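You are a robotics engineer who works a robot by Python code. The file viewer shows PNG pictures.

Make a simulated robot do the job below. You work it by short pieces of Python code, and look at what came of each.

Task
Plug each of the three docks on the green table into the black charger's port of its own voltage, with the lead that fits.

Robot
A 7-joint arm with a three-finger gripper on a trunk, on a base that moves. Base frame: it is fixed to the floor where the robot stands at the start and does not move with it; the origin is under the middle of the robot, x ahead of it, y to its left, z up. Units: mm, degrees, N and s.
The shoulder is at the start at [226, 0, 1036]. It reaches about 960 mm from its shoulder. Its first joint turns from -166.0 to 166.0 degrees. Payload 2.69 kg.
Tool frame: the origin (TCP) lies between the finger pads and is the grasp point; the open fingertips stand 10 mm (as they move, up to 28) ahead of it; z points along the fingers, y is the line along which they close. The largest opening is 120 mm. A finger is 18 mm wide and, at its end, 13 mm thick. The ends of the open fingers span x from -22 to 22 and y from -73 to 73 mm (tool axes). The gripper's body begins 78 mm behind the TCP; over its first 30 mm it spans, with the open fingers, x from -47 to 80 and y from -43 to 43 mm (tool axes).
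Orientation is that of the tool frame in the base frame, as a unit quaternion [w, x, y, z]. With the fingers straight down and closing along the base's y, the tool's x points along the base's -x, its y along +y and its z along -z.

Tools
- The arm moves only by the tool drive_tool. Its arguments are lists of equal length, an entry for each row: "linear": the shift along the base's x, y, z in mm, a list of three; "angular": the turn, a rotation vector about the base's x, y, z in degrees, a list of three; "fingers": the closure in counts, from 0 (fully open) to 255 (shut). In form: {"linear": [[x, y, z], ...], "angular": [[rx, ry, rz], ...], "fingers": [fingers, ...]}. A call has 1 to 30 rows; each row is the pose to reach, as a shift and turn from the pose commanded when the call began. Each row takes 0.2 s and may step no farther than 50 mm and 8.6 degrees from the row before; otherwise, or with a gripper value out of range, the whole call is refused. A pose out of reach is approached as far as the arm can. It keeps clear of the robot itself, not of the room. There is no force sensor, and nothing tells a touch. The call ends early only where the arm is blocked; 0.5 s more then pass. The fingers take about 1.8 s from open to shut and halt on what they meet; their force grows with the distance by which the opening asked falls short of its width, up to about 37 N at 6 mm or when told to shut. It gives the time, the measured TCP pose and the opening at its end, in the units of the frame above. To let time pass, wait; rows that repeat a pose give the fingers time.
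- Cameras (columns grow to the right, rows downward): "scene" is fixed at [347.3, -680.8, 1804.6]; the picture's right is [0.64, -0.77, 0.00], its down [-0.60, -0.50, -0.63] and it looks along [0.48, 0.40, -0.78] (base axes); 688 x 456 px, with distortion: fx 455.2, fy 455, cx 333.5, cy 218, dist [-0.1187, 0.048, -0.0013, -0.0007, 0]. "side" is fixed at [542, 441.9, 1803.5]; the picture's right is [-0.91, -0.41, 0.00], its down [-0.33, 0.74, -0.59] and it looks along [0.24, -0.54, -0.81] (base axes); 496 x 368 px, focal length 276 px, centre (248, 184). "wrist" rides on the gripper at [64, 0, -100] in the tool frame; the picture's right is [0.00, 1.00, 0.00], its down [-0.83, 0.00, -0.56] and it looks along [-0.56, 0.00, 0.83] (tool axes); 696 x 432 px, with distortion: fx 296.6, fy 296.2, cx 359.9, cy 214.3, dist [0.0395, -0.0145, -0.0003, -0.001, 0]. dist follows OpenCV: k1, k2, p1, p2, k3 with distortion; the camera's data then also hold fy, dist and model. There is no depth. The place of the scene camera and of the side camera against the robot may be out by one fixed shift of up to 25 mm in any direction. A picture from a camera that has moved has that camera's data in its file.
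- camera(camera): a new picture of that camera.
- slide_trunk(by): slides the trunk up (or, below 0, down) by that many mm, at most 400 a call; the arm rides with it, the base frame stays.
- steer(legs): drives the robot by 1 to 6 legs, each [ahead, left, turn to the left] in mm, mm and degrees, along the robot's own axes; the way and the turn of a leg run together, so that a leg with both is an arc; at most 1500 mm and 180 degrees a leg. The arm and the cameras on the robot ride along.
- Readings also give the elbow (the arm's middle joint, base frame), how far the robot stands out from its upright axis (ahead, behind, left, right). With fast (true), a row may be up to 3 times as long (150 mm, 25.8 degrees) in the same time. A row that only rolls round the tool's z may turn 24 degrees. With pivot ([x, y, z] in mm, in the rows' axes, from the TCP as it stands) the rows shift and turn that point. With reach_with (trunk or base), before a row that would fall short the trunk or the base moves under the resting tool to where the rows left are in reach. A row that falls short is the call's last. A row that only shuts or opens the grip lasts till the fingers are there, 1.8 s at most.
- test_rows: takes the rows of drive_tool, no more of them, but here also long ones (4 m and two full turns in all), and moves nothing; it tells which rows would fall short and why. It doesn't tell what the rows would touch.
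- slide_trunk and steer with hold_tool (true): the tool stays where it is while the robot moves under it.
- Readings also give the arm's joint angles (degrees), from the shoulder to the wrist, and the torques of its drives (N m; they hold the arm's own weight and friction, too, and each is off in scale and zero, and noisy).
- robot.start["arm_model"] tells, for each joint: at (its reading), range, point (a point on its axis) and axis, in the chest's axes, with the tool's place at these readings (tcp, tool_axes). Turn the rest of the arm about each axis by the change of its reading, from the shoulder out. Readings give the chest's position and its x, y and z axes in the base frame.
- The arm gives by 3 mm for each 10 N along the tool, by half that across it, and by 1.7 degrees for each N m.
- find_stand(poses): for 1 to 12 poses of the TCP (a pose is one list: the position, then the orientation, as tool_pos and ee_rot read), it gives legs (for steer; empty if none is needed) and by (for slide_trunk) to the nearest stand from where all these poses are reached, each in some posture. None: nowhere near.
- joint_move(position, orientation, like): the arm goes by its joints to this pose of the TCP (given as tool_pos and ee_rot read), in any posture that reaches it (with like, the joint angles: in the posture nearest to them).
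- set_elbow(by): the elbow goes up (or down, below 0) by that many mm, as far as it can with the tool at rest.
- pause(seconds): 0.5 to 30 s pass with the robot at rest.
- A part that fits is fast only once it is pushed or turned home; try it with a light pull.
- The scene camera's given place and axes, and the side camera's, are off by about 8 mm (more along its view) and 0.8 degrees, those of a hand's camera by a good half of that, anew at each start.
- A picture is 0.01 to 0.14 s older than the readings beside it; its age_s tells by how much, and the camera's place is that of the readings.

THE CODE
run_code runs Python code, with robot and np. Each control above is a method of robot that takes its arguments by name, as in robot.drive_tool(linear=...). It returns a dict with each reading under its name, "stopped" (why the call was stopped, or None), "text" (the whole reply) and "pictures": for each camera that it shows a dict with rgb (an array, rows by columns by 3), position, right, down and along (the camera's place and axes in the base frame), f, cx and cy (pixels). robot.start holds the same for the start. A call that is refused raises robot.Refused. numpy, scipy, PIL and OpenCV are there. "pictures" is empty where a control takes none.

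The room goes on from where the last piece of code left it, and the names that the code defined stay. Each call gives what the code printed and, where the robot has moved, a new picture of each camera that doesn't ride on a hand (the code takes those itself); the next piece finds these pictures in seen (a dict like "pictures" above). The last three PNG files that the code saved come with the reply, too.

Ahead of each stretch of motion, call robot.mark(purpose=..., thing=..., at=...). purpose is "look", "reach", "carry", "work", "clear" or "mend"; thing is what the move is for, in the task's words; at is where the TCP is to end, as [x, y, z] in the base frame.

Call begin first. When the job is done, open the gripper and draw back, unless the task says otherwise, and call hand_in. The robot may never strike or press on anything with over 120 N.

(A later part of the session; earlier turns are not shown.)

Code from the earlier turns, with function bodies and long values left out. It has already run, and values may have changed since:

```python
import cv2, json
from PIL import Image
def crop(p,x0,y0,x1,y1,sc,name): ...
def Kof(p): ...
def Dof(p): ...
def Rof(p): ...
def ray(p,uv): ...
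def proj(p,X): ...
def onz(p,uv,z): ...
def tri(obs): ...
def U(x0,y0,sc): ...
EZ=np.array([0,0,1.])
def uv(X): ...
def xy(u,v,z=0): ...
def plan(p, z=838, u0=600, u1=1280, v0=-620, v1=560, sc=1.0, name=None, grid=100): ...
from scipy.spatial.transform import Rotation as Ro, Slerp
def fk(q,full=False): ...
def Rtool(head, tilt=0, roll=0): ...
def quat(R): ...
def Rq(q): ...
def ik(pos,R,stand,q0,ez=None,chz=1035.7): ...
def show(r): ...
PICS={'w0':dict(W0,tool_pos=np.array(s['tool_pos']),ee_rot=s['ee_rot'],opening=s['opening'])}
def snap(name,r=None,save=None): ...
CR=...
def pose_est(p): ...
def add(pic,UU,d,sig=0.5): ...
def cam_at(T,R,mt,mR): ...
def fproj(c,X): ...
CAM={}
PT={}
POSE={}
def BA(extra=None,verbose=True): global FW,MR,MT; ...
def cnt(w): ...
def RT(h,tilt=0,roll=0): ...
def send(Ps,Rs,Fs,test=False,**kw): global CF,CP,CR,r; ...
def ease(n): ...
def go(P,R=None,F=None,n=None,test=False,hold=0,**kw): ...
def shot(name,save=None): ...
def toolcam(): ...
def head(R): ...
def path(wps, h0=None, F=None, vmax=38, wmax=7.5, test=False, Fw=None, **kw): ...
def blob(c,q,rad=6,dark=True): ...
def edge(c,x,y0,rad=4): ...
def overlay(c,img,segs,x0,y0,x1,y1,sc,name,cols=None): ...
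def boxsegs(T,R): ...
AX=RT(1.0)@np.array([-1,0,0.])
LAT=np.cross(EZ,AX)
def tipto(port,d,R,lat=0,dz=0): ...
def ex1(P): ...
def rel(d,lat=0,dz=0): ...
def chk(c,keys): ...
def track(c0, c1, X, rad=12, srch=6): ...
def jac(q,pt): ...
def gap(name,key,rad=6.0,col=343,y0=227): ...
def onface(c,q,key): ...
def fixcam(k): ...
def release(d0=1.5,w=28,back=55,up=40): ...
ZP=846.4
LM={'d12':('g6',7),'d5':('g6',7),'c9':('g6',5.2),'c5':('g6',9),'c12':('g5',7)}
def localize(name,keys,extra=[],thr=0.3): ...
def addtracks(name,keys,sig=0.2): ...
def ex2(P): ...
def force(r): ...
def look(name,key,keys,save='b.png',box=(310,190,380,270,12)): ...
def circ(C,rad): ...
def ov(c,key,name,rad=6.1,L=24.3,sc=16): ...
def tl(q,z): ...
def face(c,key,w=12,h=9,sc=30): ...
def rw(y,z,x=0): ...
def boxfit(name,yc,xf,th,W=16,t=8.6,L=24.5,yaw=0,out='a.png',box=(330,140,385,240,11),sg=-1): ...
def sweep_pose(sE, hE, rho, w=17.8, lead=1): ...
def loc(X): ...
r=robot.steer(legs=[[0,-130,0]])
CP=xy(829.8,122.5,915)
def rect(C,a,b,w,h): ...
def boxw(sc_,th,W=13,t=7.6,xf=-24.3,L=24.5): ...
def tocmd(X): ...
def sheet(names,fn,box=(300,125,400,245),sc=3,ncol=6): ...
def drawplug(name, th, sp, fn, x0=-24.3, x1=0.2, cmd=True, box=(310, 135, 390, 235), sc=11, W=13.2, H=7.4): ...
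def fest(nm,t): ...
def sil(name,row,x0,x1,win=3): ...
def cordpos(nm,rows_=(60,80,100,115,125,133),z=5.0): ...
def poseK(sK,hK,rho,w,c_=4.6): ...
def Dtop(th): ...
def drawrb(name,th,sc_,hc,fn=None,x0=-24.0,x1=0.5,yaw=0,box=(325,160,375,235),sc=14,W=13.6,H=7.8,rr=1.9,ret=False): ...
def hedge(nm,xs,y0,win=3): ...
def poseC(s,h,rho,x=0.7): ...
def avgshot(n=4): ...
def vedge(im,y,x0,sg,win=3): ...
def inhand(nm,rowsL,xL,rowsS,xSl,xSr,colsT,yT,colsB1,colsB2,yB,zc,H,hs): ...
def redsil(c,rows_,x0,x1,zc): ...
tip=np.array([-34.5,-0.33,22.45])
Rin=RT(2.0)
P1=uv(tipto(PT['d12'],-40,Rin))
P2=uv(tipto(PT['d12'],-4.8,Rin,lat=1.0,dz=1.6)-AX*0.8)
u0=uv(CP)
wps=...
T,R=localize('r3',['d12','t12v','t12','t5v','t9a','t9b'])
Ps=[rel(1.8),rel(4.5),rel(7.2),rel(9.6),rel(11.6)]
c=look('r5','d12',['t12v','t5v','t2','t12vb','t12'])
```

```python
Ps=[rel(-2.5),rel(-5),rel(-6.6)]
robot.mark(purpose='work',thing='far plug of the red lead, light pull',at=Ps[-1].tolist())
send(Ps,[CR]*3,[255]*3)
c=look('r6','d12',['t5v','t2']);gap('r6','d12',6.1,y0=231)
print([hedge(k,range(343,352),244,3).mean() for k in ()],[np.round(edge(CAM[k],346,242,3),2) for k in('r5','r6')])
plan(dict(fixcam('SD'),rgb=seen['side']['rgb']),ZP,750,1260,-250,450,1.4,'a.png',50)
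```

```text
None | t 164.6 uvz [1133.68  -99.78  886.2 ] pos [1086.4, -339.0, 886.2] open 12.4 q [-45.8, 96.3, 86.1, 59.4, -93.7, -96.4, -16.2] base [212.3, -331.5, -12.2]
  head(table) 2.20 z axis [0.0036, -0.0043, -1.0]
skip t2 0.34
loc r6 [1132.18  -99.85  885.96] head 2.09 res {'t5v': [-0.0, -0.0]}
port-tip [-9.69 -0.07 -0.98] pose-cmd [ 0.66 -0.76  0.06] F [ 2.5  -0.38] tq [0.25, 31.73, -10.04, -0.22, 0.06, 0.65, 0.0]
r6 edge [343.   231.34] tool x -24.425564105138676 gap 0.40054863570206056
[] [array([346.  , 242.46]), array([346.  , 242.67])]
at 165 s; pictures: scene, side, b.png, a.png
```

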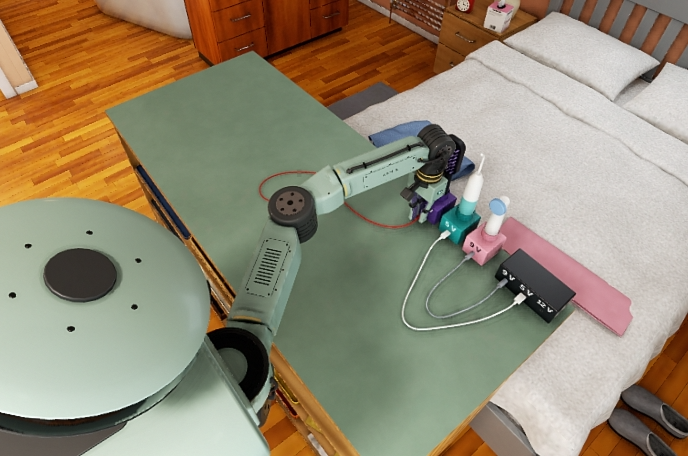

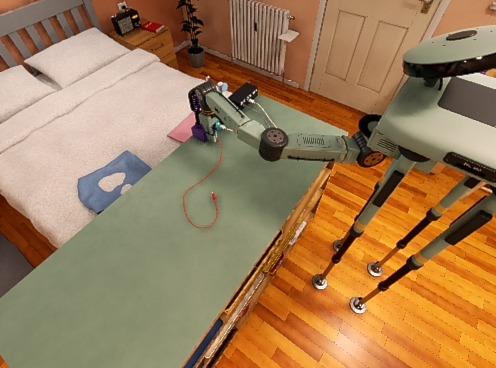

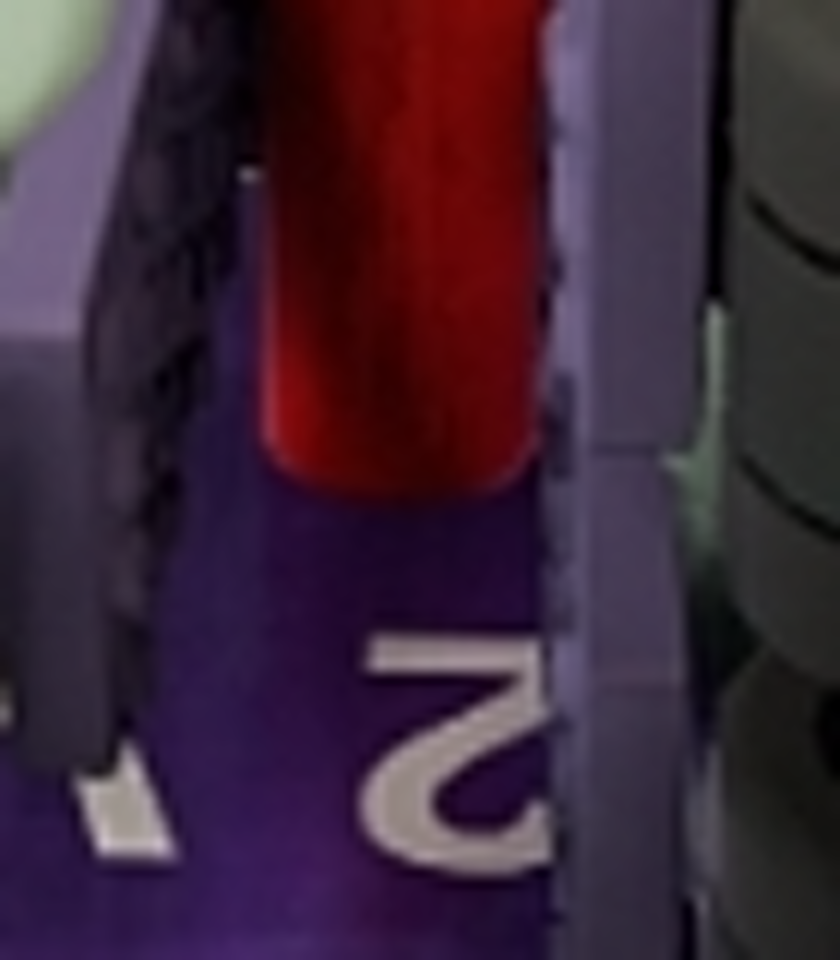

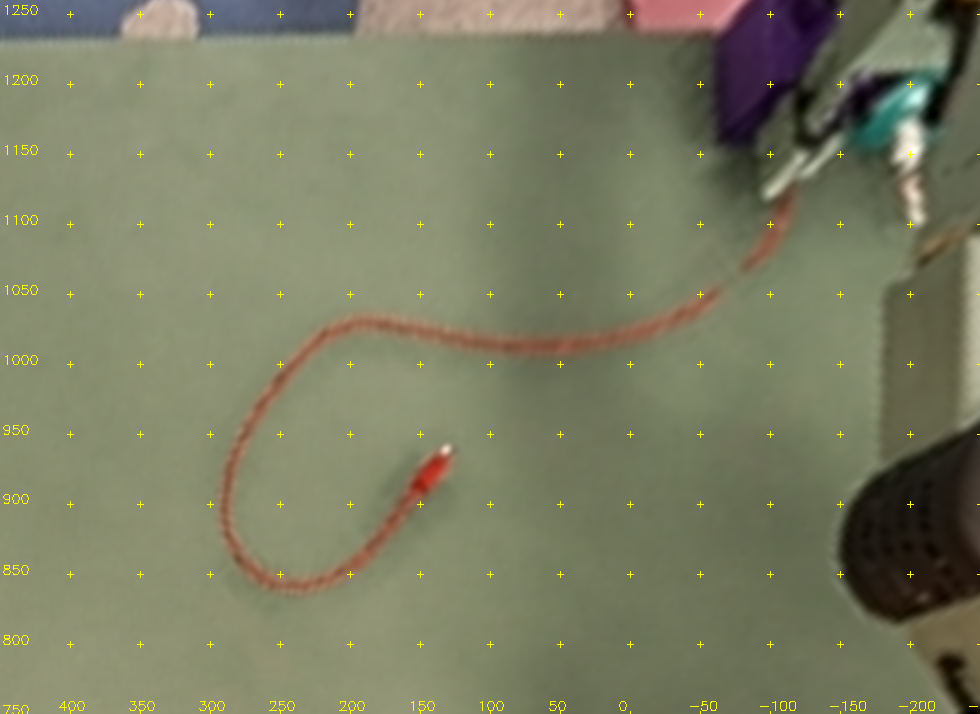

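```python
Ps=[rel(-1.0),rel(-1.7)]
send(Ps,[CR]*2,[255]*2)
c=look('r7','d12',['t5v']);gap('r7','d12',6.1,y0=231)
print([np.round(edge(CAM[k],346,242,3),2) for k in('r5','r6','r7')])
```

```text
None | t 165.1 uvz [1133.58  -99.8   886.  ] pos [1086.3, -339.0, 886.0] open 12.4 q [-46.1, 97.5, 87.8, 59.8, -95.6, -95.3, -16.3] base [212.2, -331.5, -12.2]
  head(table) 2.20 z axis [0.0054, -0.0065, -1.0]
loc r7 [1131.59  -99.57  886.12] head 2.11 res {'t5v': [0.0, 0.0]}
port-tip [-9.16 -0.36 -1.23] pose-cmd [ 1.77 -0.45  0.23] F [-2.19 -3.14] tq [-0.52, 32.15, -9.16, 0.25, -0.93, -0.35, 0.02]
r7 edge [343.   231.33] tool x -24.41830927076242 gap 0.9535685906321909
[array([346.  , 242.46]), array([346.  , 242.67]), array([346.  , 242.89])]
at 165 s; pictures: scene, side, b.png
```

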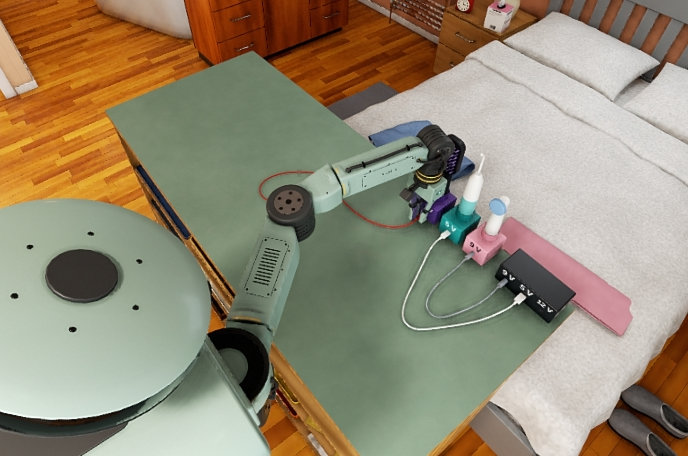

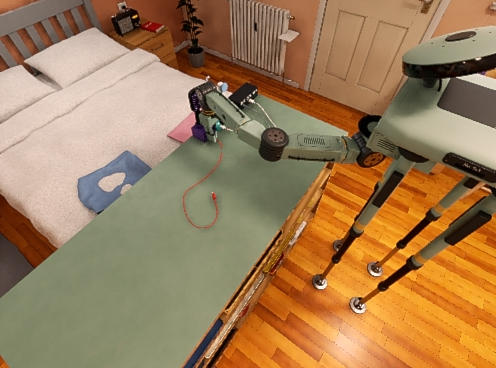

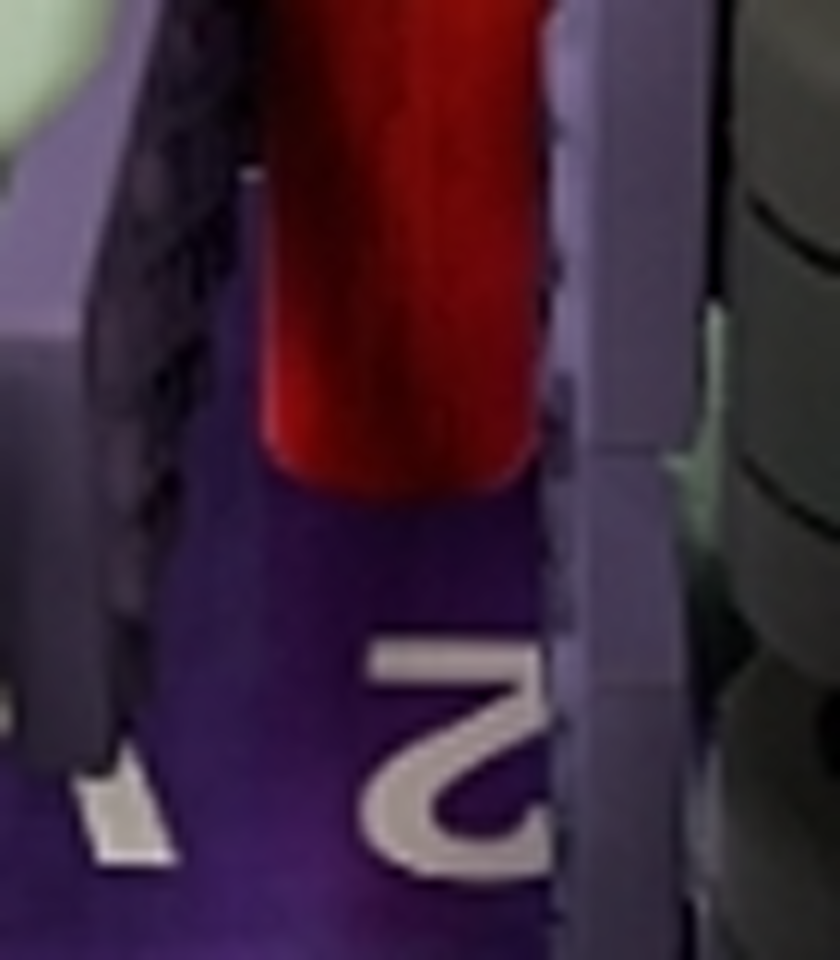

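```python
hr=-37.0;dr=np.array([np.cos(np.radians(hr)),np.sin(np.radians(hr))])
g=np.array([924.5,141.5])-dr*12.0
f=cnt(28)
Pn=rel(2.2,0,0);u0=uv(Pn)
wps=[(u0[0]-4,u0[1],u0[2]+6,2.0),(u0[0]-22,u0[1],u0[2]+27,1.5),(1055,-60,932,-6),(950,95,928,-29),(g[0]+1,g[1]-2,911,hr),(g[0],g[1],903,hr)]
path(wps,F=f,test=True)
robot.mark(purpose='clear',thing='far plug of the red lead',at=xy(*wps[1][:3]).tolist())
send([Pn,Pn],[CR]*2,[f]*2)
robot.mark(purpose='reach',thing='other plug of the red lead',at=xy(*wps[-1][:3]).tolist())
path(wps,F=f)
c=shot('r8');T,R=POSE['r8'];crop(c,240,100,440,280,5,'a.png')
```

```text
rows 12
every row is in reach
None | t 165.9 uvz [1133.85  -99.64  885.2 ] pos [1086.6, -338.9, 885.2] open 28.0 q [-45.6, 97.5, 88.0, 59.2, -95.4, -95.6, -16.2] base [212.1, -331.5, -12.2]
  head(table) 2.20 z axis [-0.0018, 0.0022, -1.0]
rows 12
None | t 168.8 uvz [916.37 148.63 901.7 ] pos [927.0, -50.0, 901.7] open 28.0 q [-85.1, 94.7, 80.8, 78.1, -93.0, -100.3, 43.0] base [212.1, -331.5, -12.2]
  head(table) -36.73 z axis [-0.0079, -0.003, -1.0]
at 169 s; pictures: scene, side, a.png
```

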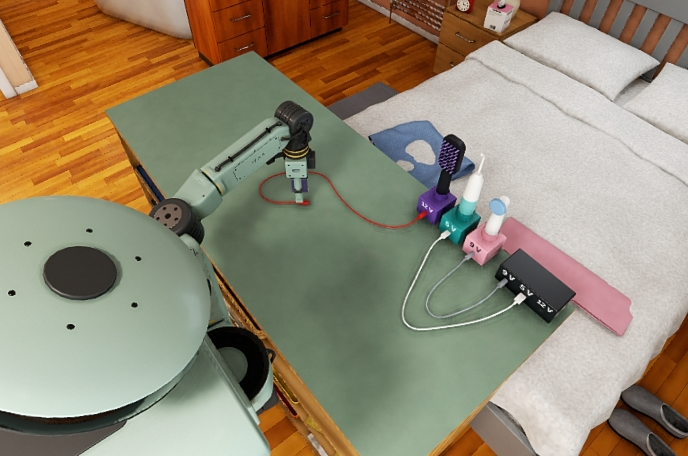

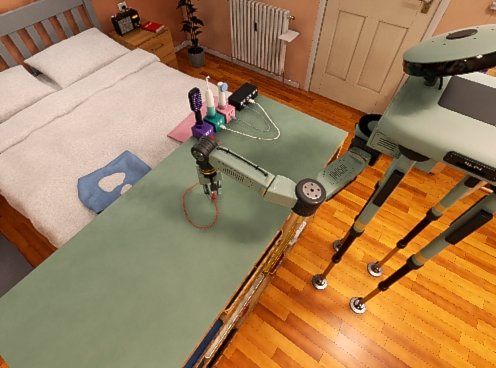

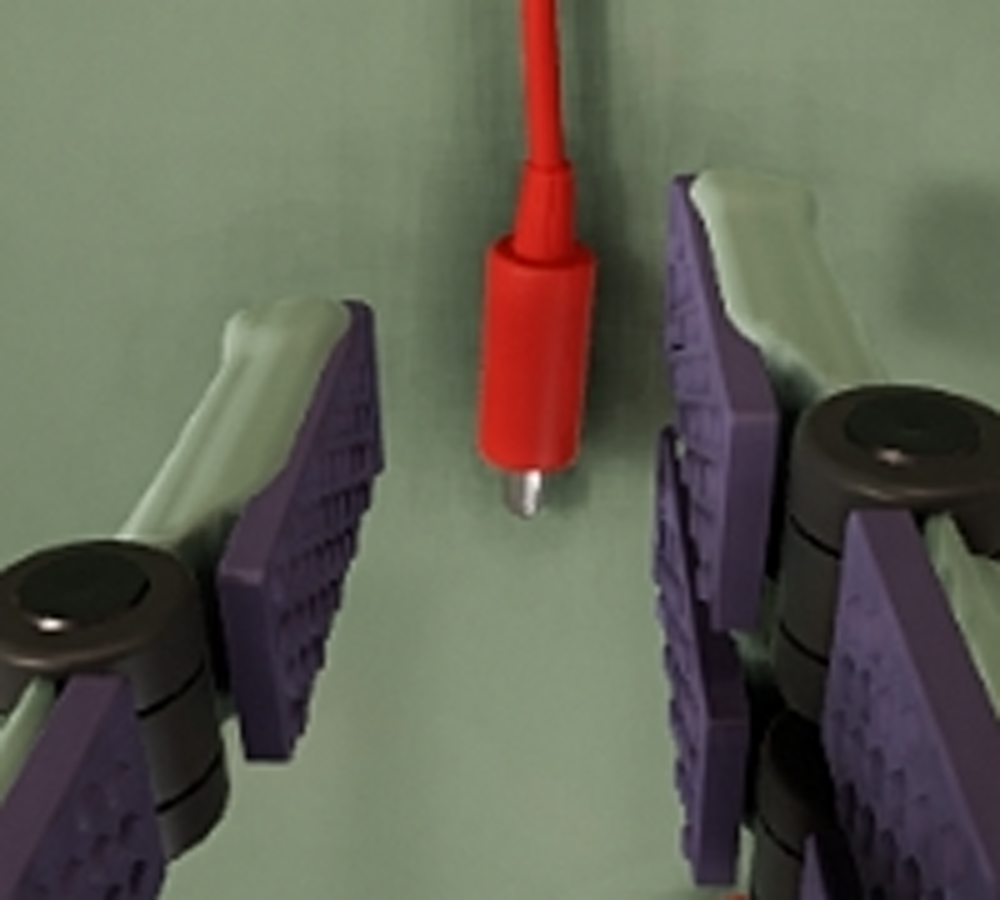

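```python
c=CAM['r8'];T,R=POSE['r8'];u_=U(240,100,5)
S=redsil(c,range(156,189,3),329,365,ZP)
d_=np.linalg.svd(S[:,:2]-S[:,:2].mean(0))[2][0];d_*=np.sign(d_@dr);hr=np.degrees(np.arctan2(d_[1],d_[0]));print('heading',hr,S[:,2].round(1))
fr=uv(onz(c,u_(527,473),ZP+6.1))[:2];m=S[:,:2].mean(0);fr=m+d_*(d_@(fr-m));print(fr,uv(T-CP))
assert abs(hr+41)<4
g=fr-d_*24.8-uv(T-CP)[:2]*1.0
Rg=RT(hr-0.1);Pg=xy(g[0],g[1],869.5);print(uv(Pg-CP))
robot.mark(purpose='reach',thing='other plug of the red lead',at=Pg.tolist())
ts=[0.25,0.62,0.9,1.0];P0=CP.copy();R0=CR.copy();rv=Ro.from_matrix(Rg@R0.T).as_rotvec()
Ps=[np.r_[P0[:2]+(Pg-P0)[:2]*min(1,t*1.6),P0[2]+(Pg[2]-P0[2])*t] for t in ts];Rs=[Ro.from_rotvec(rv*min(1,t*1.6)).as_matrix()@R0 for t in ts]
send(Ps+[Pg],Rs+[Rg],[cnt(28),cnt(25),cnt(22),cnt(22),255])
c=shot('r9');T,R=POSE['r9'];crop(c,322,170,366,242,16,'a.png');print(uv(T),uv(CP))
```

```text
heading -41.217820737633836 [13.6 13.5 13.5 13.6 13.6 13.6 13.5 13.6 13.6 13.6 13.6]
[932.11 135.26] [ 0.29  0.22 -0.5 ]
[ -1.76   2.66 -33.5 ]
None | t 170.8 uvz [914.28 151.65 869.  ] pos [925.6, -46.6, 869.0] open 12.3 q [-85.7, 92.4, 83.0, 79.3, -91.2, -97.7, 47.5] base [212.1, -331.5, -12.2]
  head(table) -41.34 z axis [-0.0063, -0.0036, -1.0]
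[913.62 151.23 869.11] [913.16 151.39 869.5 ]
at 171 s; pictures: scene, side, a.png
```

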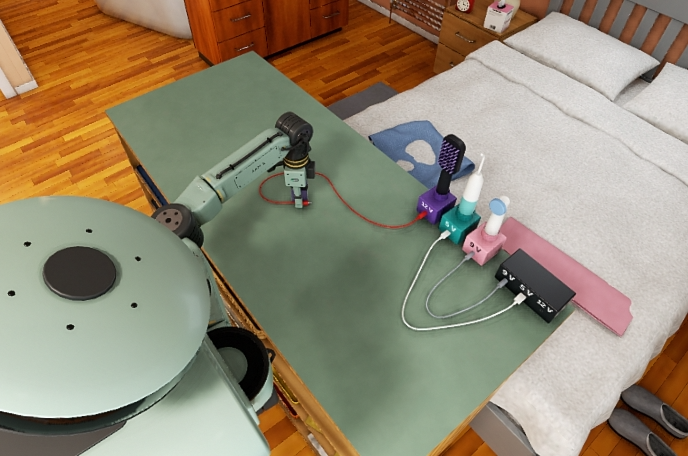

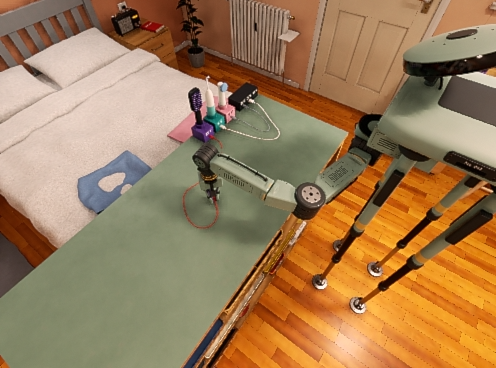

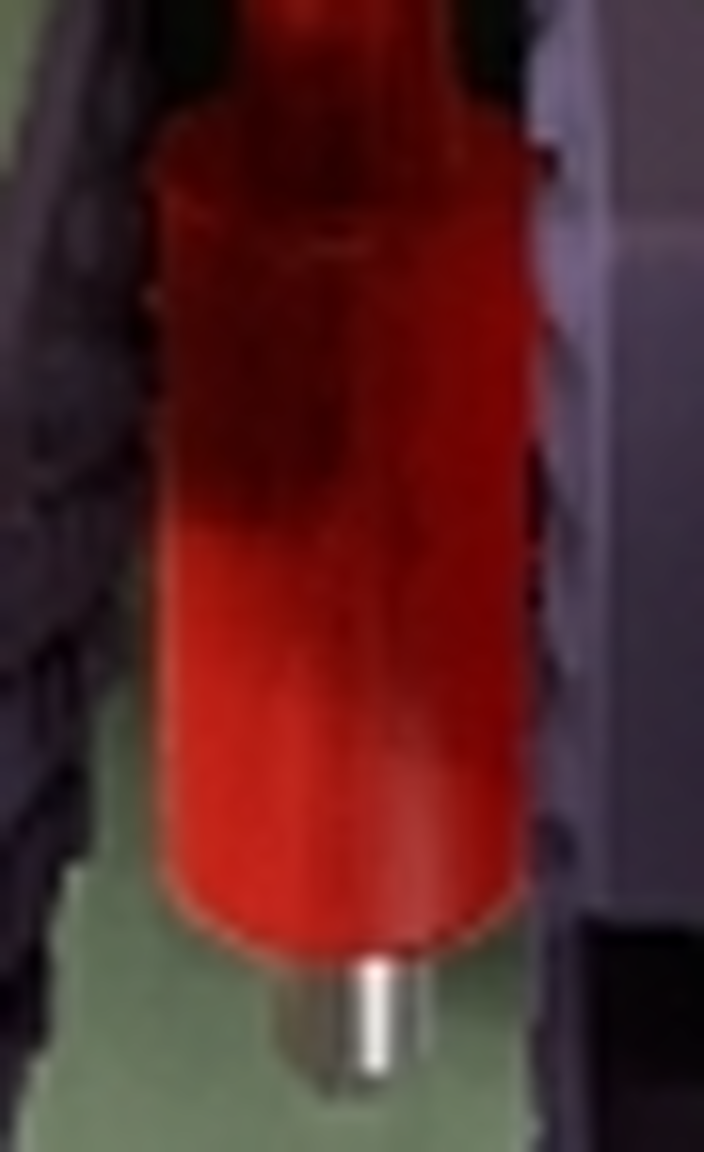

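```python
tip=np.array([-33.7,-0.4,22.7]);Rin=RT(2.1)
P1=uv(tipto(PT['c12'],-40,Rin));P2=uv(tipto(PT['c12'],-4.5,Rin,lat=0.2,dz=0.9))
u0=uv(CP)
wps=[(u0[0]+2,u0[1]-5,u0[2]+18,-41),(900,20,925,-40),(875,-200,945,-35),(905,-400,940,-22),(1000,-476,918,-6),(P1[0]-15,P2[1]-1,895,1.0),(P1[0]+12,P2[1]-0.3,P2[2]+1,2.1),(*P2,2.1)]
path(wps,test=True,vmax=42)
robot.mark(purpose='carry',thing='other plug of the red lead, to the 12 V port of the charger',at=xy(*P2).tolist())
path(wps,vmax=42)
c=shot('r10');crop(c,200,120,520,400,3,'a.png')
T,R=localize('r10',['c12','tc12','tc12v','tc12v2','tc5v','tc5','tc5vb','tc9v','tc9'])
print('port-tip',np.array([AX,LAT,EZ])@(PT['c12']-T-R@tip),'pose-cmd',uv(T-CP),'F',force(r),'tq',r['joint torques'])
crop(c,310,190,380,270,12,'b.png')
```

```text
rows 22
every row is in reach
rows 22
None | t 175.6 uvz [1127.95 -483.31  885.6 ] pos [999.1, -712.5, 885.6] open 12.3 q [-11.3, 101.1, 95.0, 58.6, -102.3, -91.3, -49.2] base [212.1, -331.5, -12.2]
  head(table) 2.32 z axis [-0.0005, -0.006, -1.0]
skip c12 0.56
skip tc12 0.72
skip tc5v 1.08
skip tc5vb 1.11
loc r10 [1127.08 -482.86  884.83] head 2.27 res {'tc12v': [-0.0, 0.09], 'tc12v2': [-0.02, 0.0], 'tc5': [-0.05, -0.11], 'tc9v': [0.31, 0.01], 'tc9': [-0.24, -0.0]}
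port-tip [3.94 0.16 0.76] pose-cmd [ 0.57 -0.27 -1.66] F [0.3  0.02] tq [-1.52, 34.42, -10.35, -1.87, 0.06, 0.05, -0.11]
at 176 s; pictures: scene, side, a.png, b.png
```

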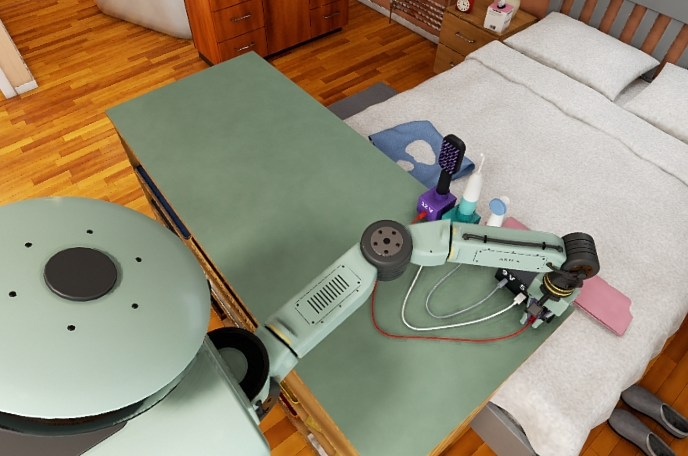

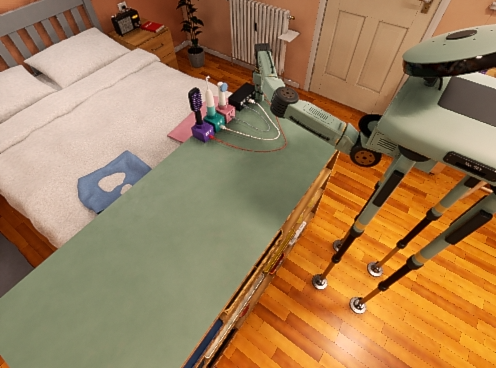

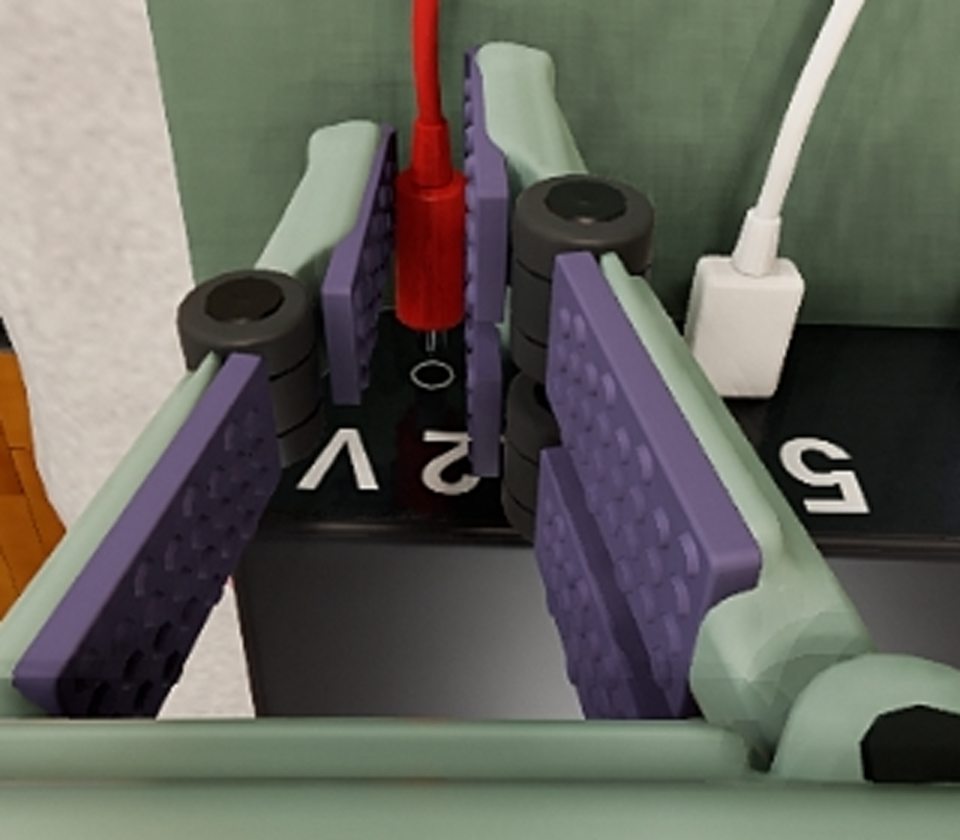

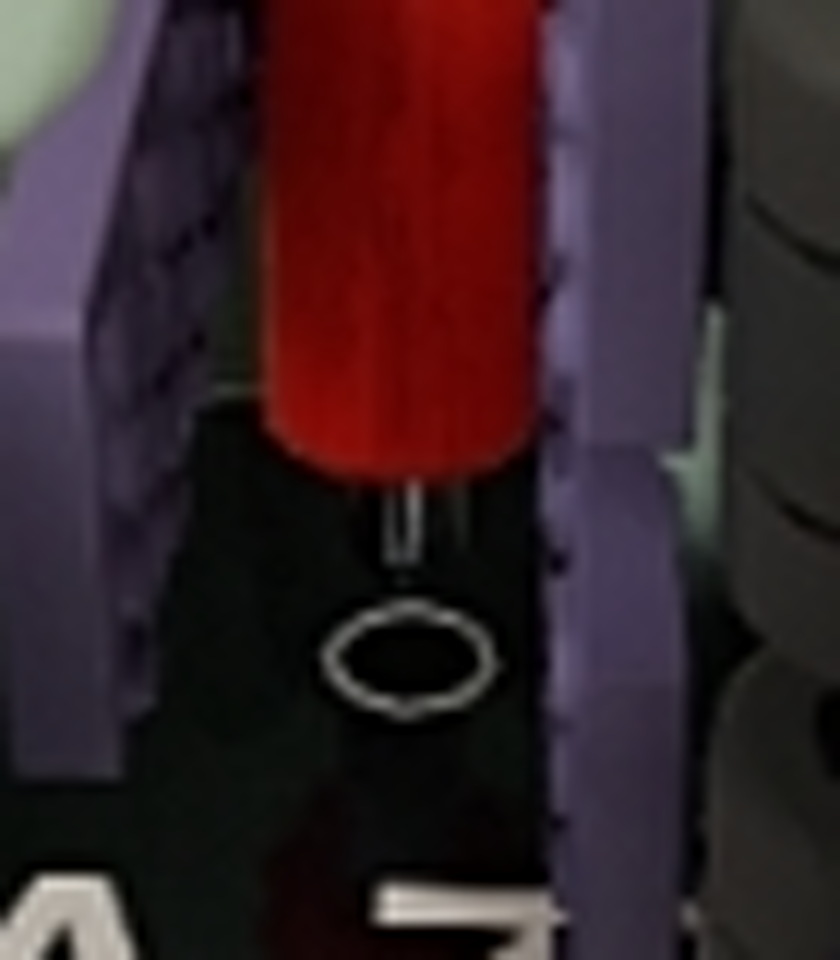

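```python
q=U(310,190,12)(409,659);print(fproj(CAM['r10'],PT['c12']),q)
T,R=localize('r10',['tc12v','tc12v2','tc5','tc9v','tc9'],extra=[('c12',PT['c12'],q)])
e=np.array([AX,LAT,EZ])@(PT['c12']-T-R@tip);print('port-tip',e,uv(T-CP))
PT['tc2']=onface(CAM['r10'],U(200,120,3)(447,462),'c12');LM['tc2']=('r10',5.5)
assert abs(e[1])<0.8 and 0<e[2]<1.5
la,dz=e[1],min(e[2]+0.1,0.9)
Ps=[rel(0.7,la,dz),rel(2.4,la,dz),rel(4.8,la,dz),rel(7.6,la,dz)]
robot.mark(purpose='work',thing='other plug of the red lead, into the 12 V port of the charger',at=rel(14,la,dz).tolist())
send(Ps,[CR]*4,[255]*4)
c=look('r11','c12',['tc12v','tc12v2','tc5','tc9v','tc9','tc2']);gap('r11','c12',6.1,y0=230)
```

```text
[343.32 244.36] [343.62 244.46]
loc r10 [1126.95 -482.83  884.99] head 2.21 res {'tc12v': [0.08, 0.07], 'tc12v2': [0.07, 0.0], 'tc5': [-0.07, -0.09], 'tc9v': [0.3, 0.05], 'tc9': [-0.19, 0.04], 'c12': [-0.21, -0.08]}
port-tip [4.08 0.2  0.62] [ 0.44 -0.24 -1.5 ]
None | t 176.9 uvz [1135.21 -482.34  887.5 ] pos [1006.4, -713.1, 887.5] open 12.3 q [-10.0, 100.8, 94.9, 55.6, -102.1, -92.0, -47.4] base [212.0, -331.5, -12.2]
  head(table) 2.20 z axis [-0.0047, -0.0076, -1.0]
skip tc12v 0.64
skip tc12v2 0.58
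loc r11 [1134.29 -482.07  886.27] head 2.14 res {'tc5': [0.02, -0.06], 'tc9v': [0.28, -0.01], 'tc9': [-0.24, 0.0], 'tc2': [-0.06, 0.06]}
port-tip [-3.24 -0.44 -0.61] pose-cmd [ 0.18  0.18 -0.93] F [4.8  0.98] tq [-1.67, 35.53, -9.41, -2.36, 1.06, 0.69, -0.1]
r11 edge [343.   229.63] tool x -23.517422236140845 gap 6.932763237574771
at 177 s; pictures: scene, side, b.png
```

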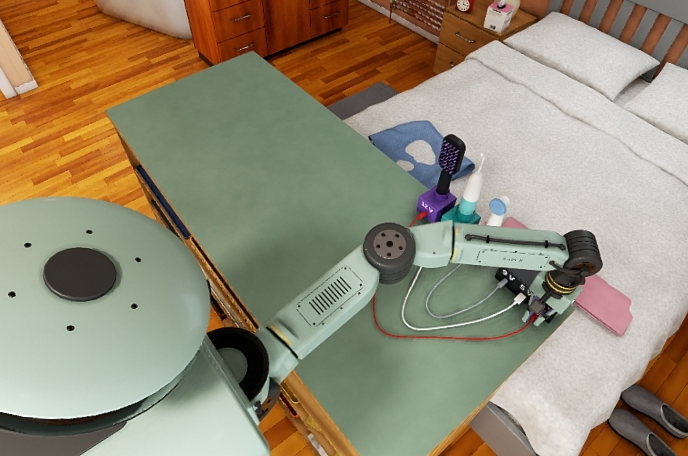

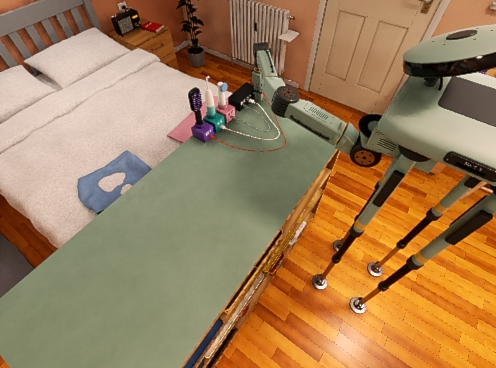

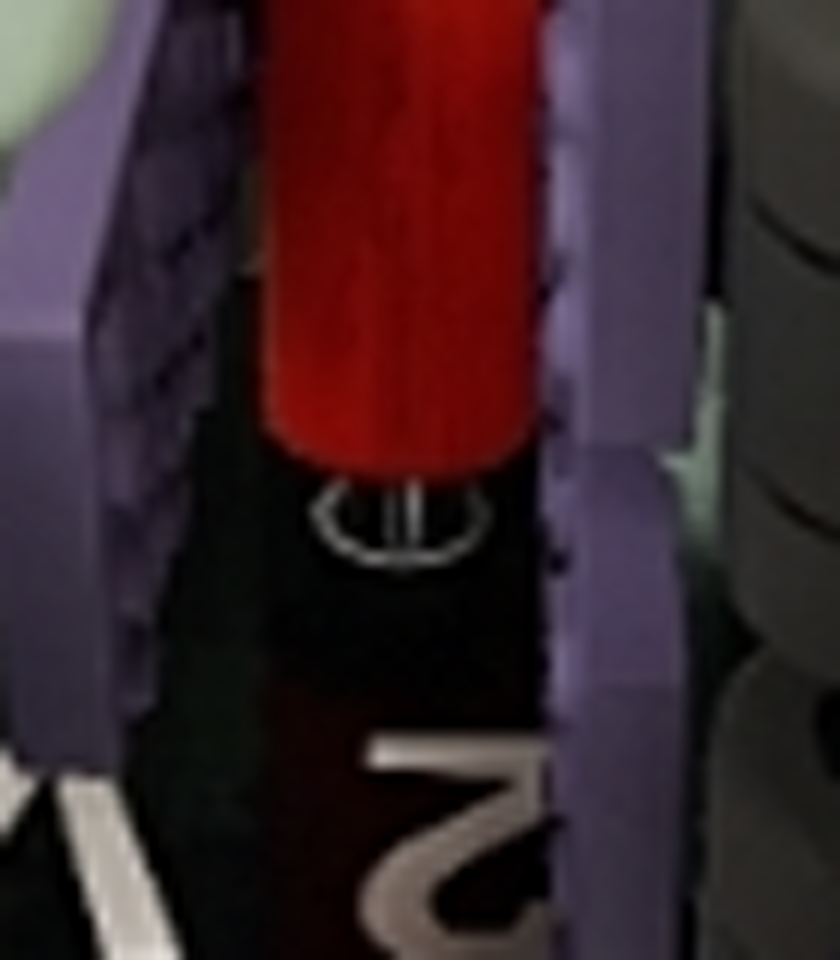

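```python
Ps=[rel(1.8),rel(4.5),rel(7.2),rel(9.8),rel(11.9)]
send(Ps,[CR]*5,[255]*5)
c=look('r12','c12',['tc5','tc9v','tc9','tc2']);gap('r12','c12',6.1,y0=230)
gap('a6','c9',6.1,y0=229)
```

```text
None | t 178.2 uvz [1141.88 -482.42  886.4 ] pos [1012.9, -714.6, 886.4] open 12.3 q [-7.9, 100.2, 95.0, 51.0, -101.9, -93.2, -45.0] base [211.9, -331.4, -12.2]
  head(table) 2.20 z axis [-0.0161, -0.0006, -0.9999]
skip tc2 0.49
loc r12 [1141.6  -481.65  886.03] head 2.20 res {'tc5': [-0.12, 0.07], 'tc9v': [0.29, -0.04], 'tc9': [-0.17, -0.03]}
port-tip [-10.37  -0.85  -0.1 ] pose-cmd [-4.4   0.4  -1.17] F [18.59  0.57] tq [-2.92, 38.53, -9.98, -4.49, 3.38, 3.42, 0.0]
r12 edge [343.  229.5] tool x -23.432383628092012 gap -0.1581968834720527
a6 edge [343.  228.5] tool x -22.800535655912284 gap 0.049267115280942686
at 178 s; pictures: scene, side, b.png
```

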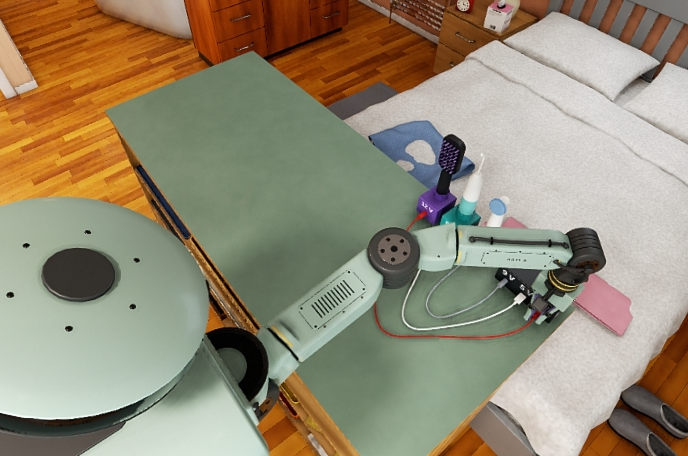

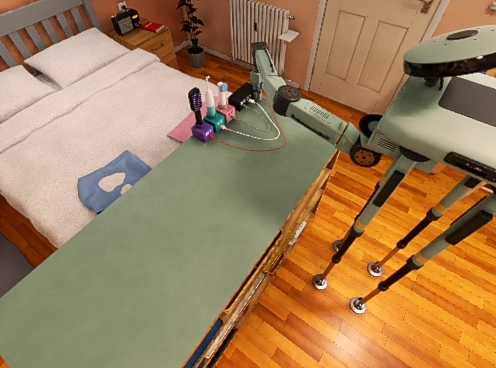

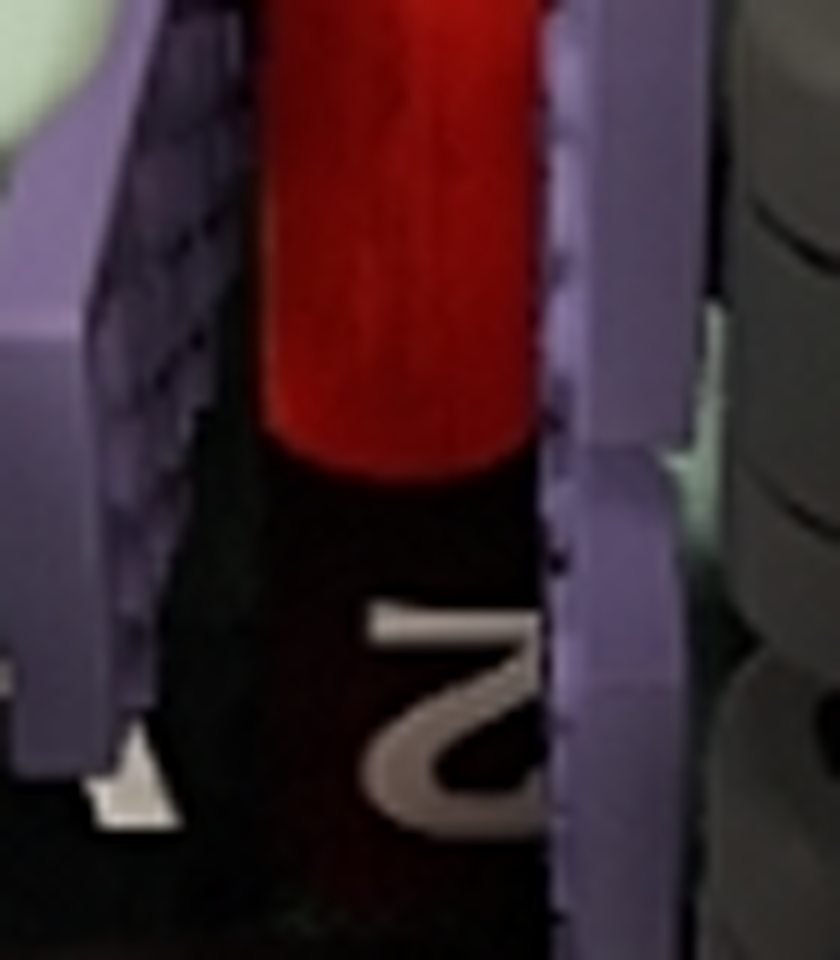

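```python
Ps=[rel(-3),rel(-6),rel(-7.8)]
robot.mark(purpose='work',thing='other plug of the red lead, light pull',at=Ps[-1].tolist())
send(Ps,[CR]*3,[255]*3)
c=look('r13','c12',['tc5','tc9v','tc9']);gap('r13','c12',6.1,y0=230)
print([np.round(edge(CAM[k],346,240,2),2) for k in('r12','r13')])
```

```text
None | t 179.0 uvz [1141.52 -482.19  885.9 ] pos [1012.6, -714.3, 885.9] open 12.3 q [-9.3, 101.4, 96.4, 53.9, -103.2, -91.1, -46.2] base [212.3, -331.6, -12.2]
  head(table) 2.20 z axis [0.0013, -0.0081, -1.0]
loc r13 [1141.05 -481.67  885.73] head 2.12 res {'tc5': [-0.11, 0.04], 'tc9v': [0.34, 0.05], 'tc9': [-0.23, -0.09]}
port-tip [-10.09  -0.7   -0.2 ] pose-cmd [ 2.84  0.51 -1.48] F [-2.05  1.34] tq [-2.21, 33.95, -8.23, -1.31, -0.12, -0.62, -0.1]
r13 edge [343.   229.52] tool x -23.44702071564049 gap 0.1764831188714853
[array([346. , 240.5]), array([346. , 240.5])]
at 179 s; pictures: scene, side, b.png
```

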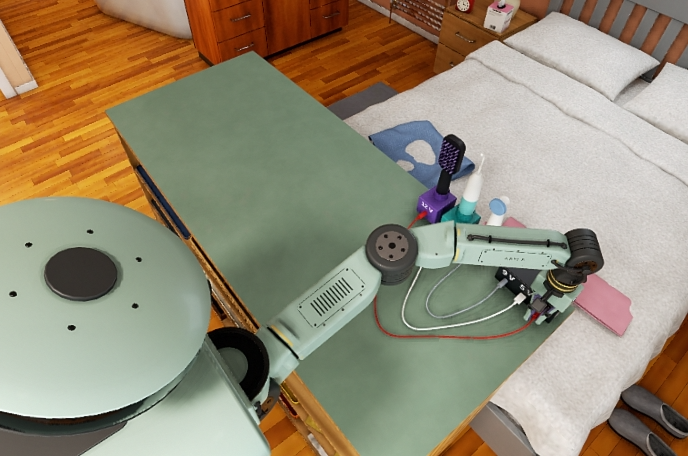

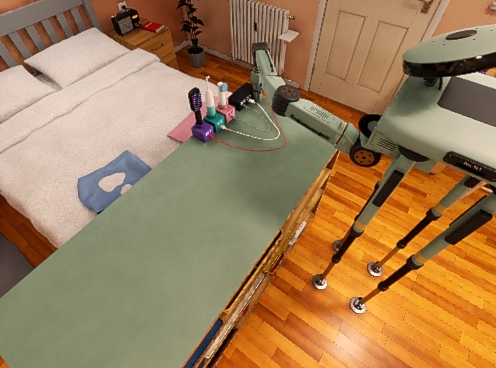

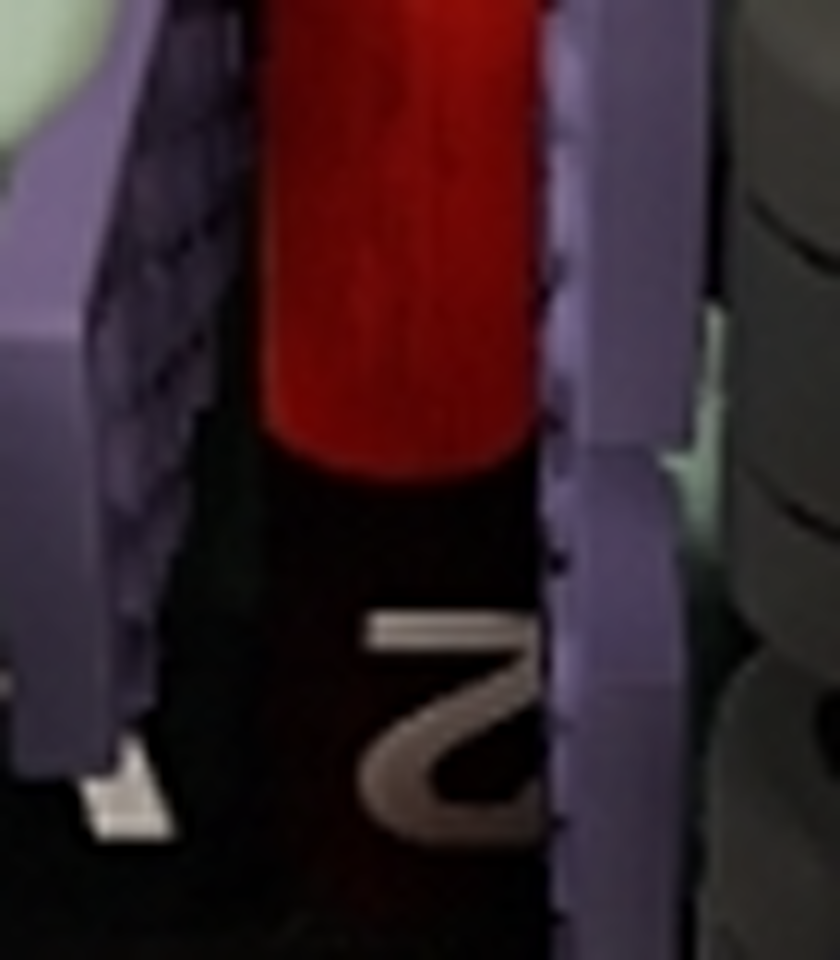

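```python
f=cnt(28)
Pn=rel(2.2,0,0);u0=uv(Pn)
wps=[(u0[0]-4,u0[1],u0[2]+6,2.1),(u0[0]-22,u0[1],u0[2]+27,2.1),(1075,-462,960,2.1),(1010,-400,1020,2.1)]
Fw=[f,f,150,0]
path(wps,Fw=Fw,test=True)
robot.mark(purpose='clear',thing='other plug of the red lead',at=xy(*wps[-1][:3]).tolist())
send([Pn,Pn],[CR]*2,[f]*2)
path(wps,Fw=Fw,vmax=30)
c=shot('z1');Image.fromarray(cv2.resize(c['rgb'],None,fx=2,fy=2,interpolation=cv2.INTER_CUBIC)).save('a.png')
```

```text
rows 8
every row is in reach
None | t 179.7 uvz [1142.35 -482.21  886.9 ] pos [1013.4, -714.5, 886.9] open 27.5 q [-9.1, 101.3, 96.4, 53.3, -103.1, -91.2, -45.9] base [212.1, -331.5, -12.2]
  head(table) 2.20 z axis [0.0013, -0.0081, -1.0]
rows 10
None | t 182.1 uvz [1012.38 -400.12 1018.6 ] pos [903.9, -606.6, 1018.6] open 119.7 q [-34.8, 113.9, 81.3, 88.3, -113.8, -98.4, -59.3] base [212.1, -331.5, -12.2]
  head(table) 2.20 z axis [0.0016, -0.0042, -1.0]
at 182 s; pictures: scene, side, a.png
```

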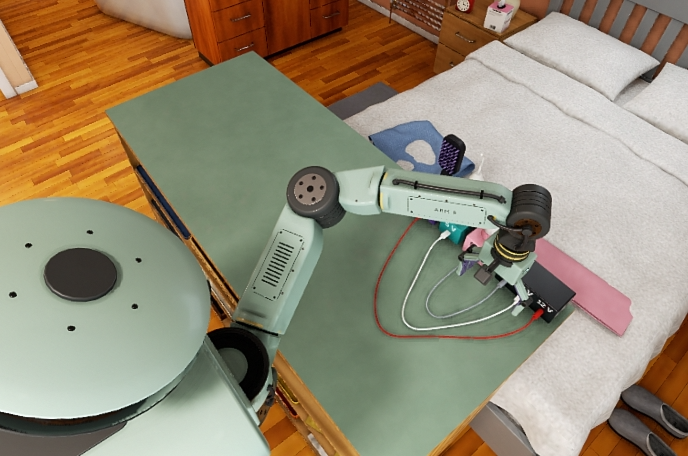

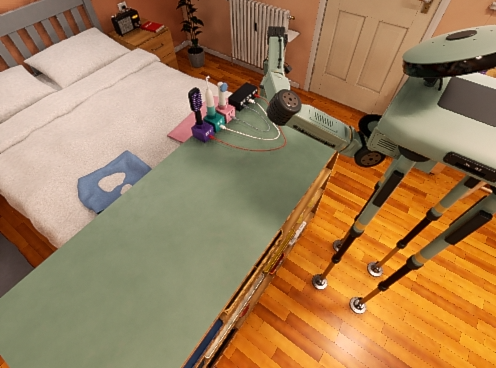

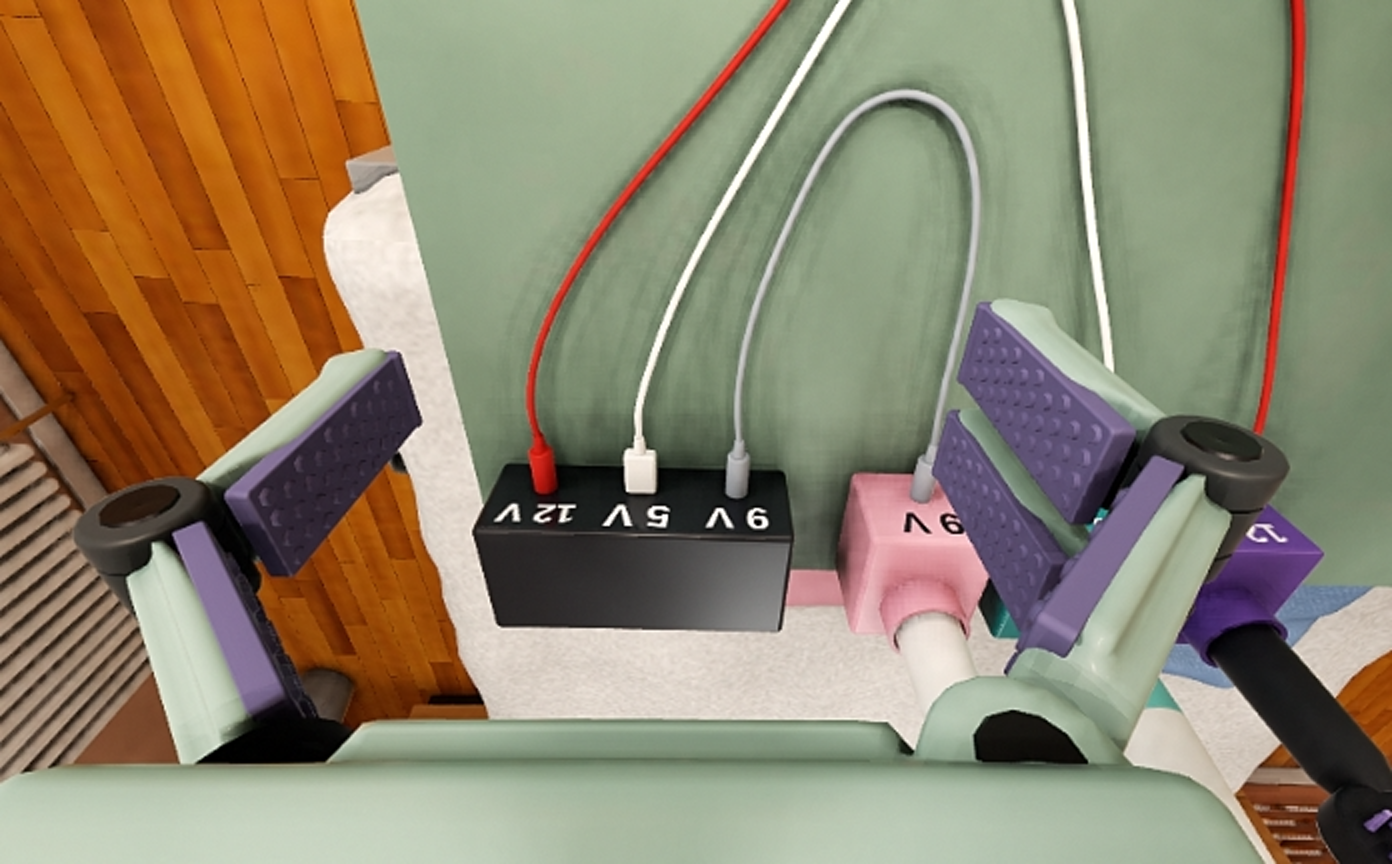

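```python
sd=np.mean([robot.camera(camera='side')['pictures']['side']['rgb'].astype(float) for i in range(4)],0).astype(np.uint8)
sc_=np.mean([robot.camera(camera='scene')['pictures']['scene']['rgb'].astype(float) for i in range(3)],0).astype(np.uint8)
z=lambda im,x0,y0,x1,y1,s:cv2.resize(im[y0:y1,x0:x1],None,fx=s,fy=s,interpolation=cv2.INTER_CUBIC)
Image.fromarray(np.hstack([z(robot.start['pictures']['side']['rgb'],175,65,295,160,6),z(sd,175,65,295,160,6)])).save('a.png')
Image.fromarray(np.hstack([z(robot.start['pictures']['scene']['rgb'],360,125,590,350,3),z(sc_,360,125,590,350,3)])).save('b.png')
c=CAM['z1'];im=z(c['rgb'],240,195,490,285,5).copy()
for k in ['c12','c5','c9','d9']:
    for d in (0,-25):
        q=(fproj(c,PT[k]+AX*d+EZ*4)+.5-[240,195])*5-.5;cv2.circle(im,tuple(int(v) for v in np.round(q)),3,(0,255,0),-1)
Image.fromarray(im).save('c.png')
```

```text
at 182 s; pictures: a.png, b.png, c.png
```

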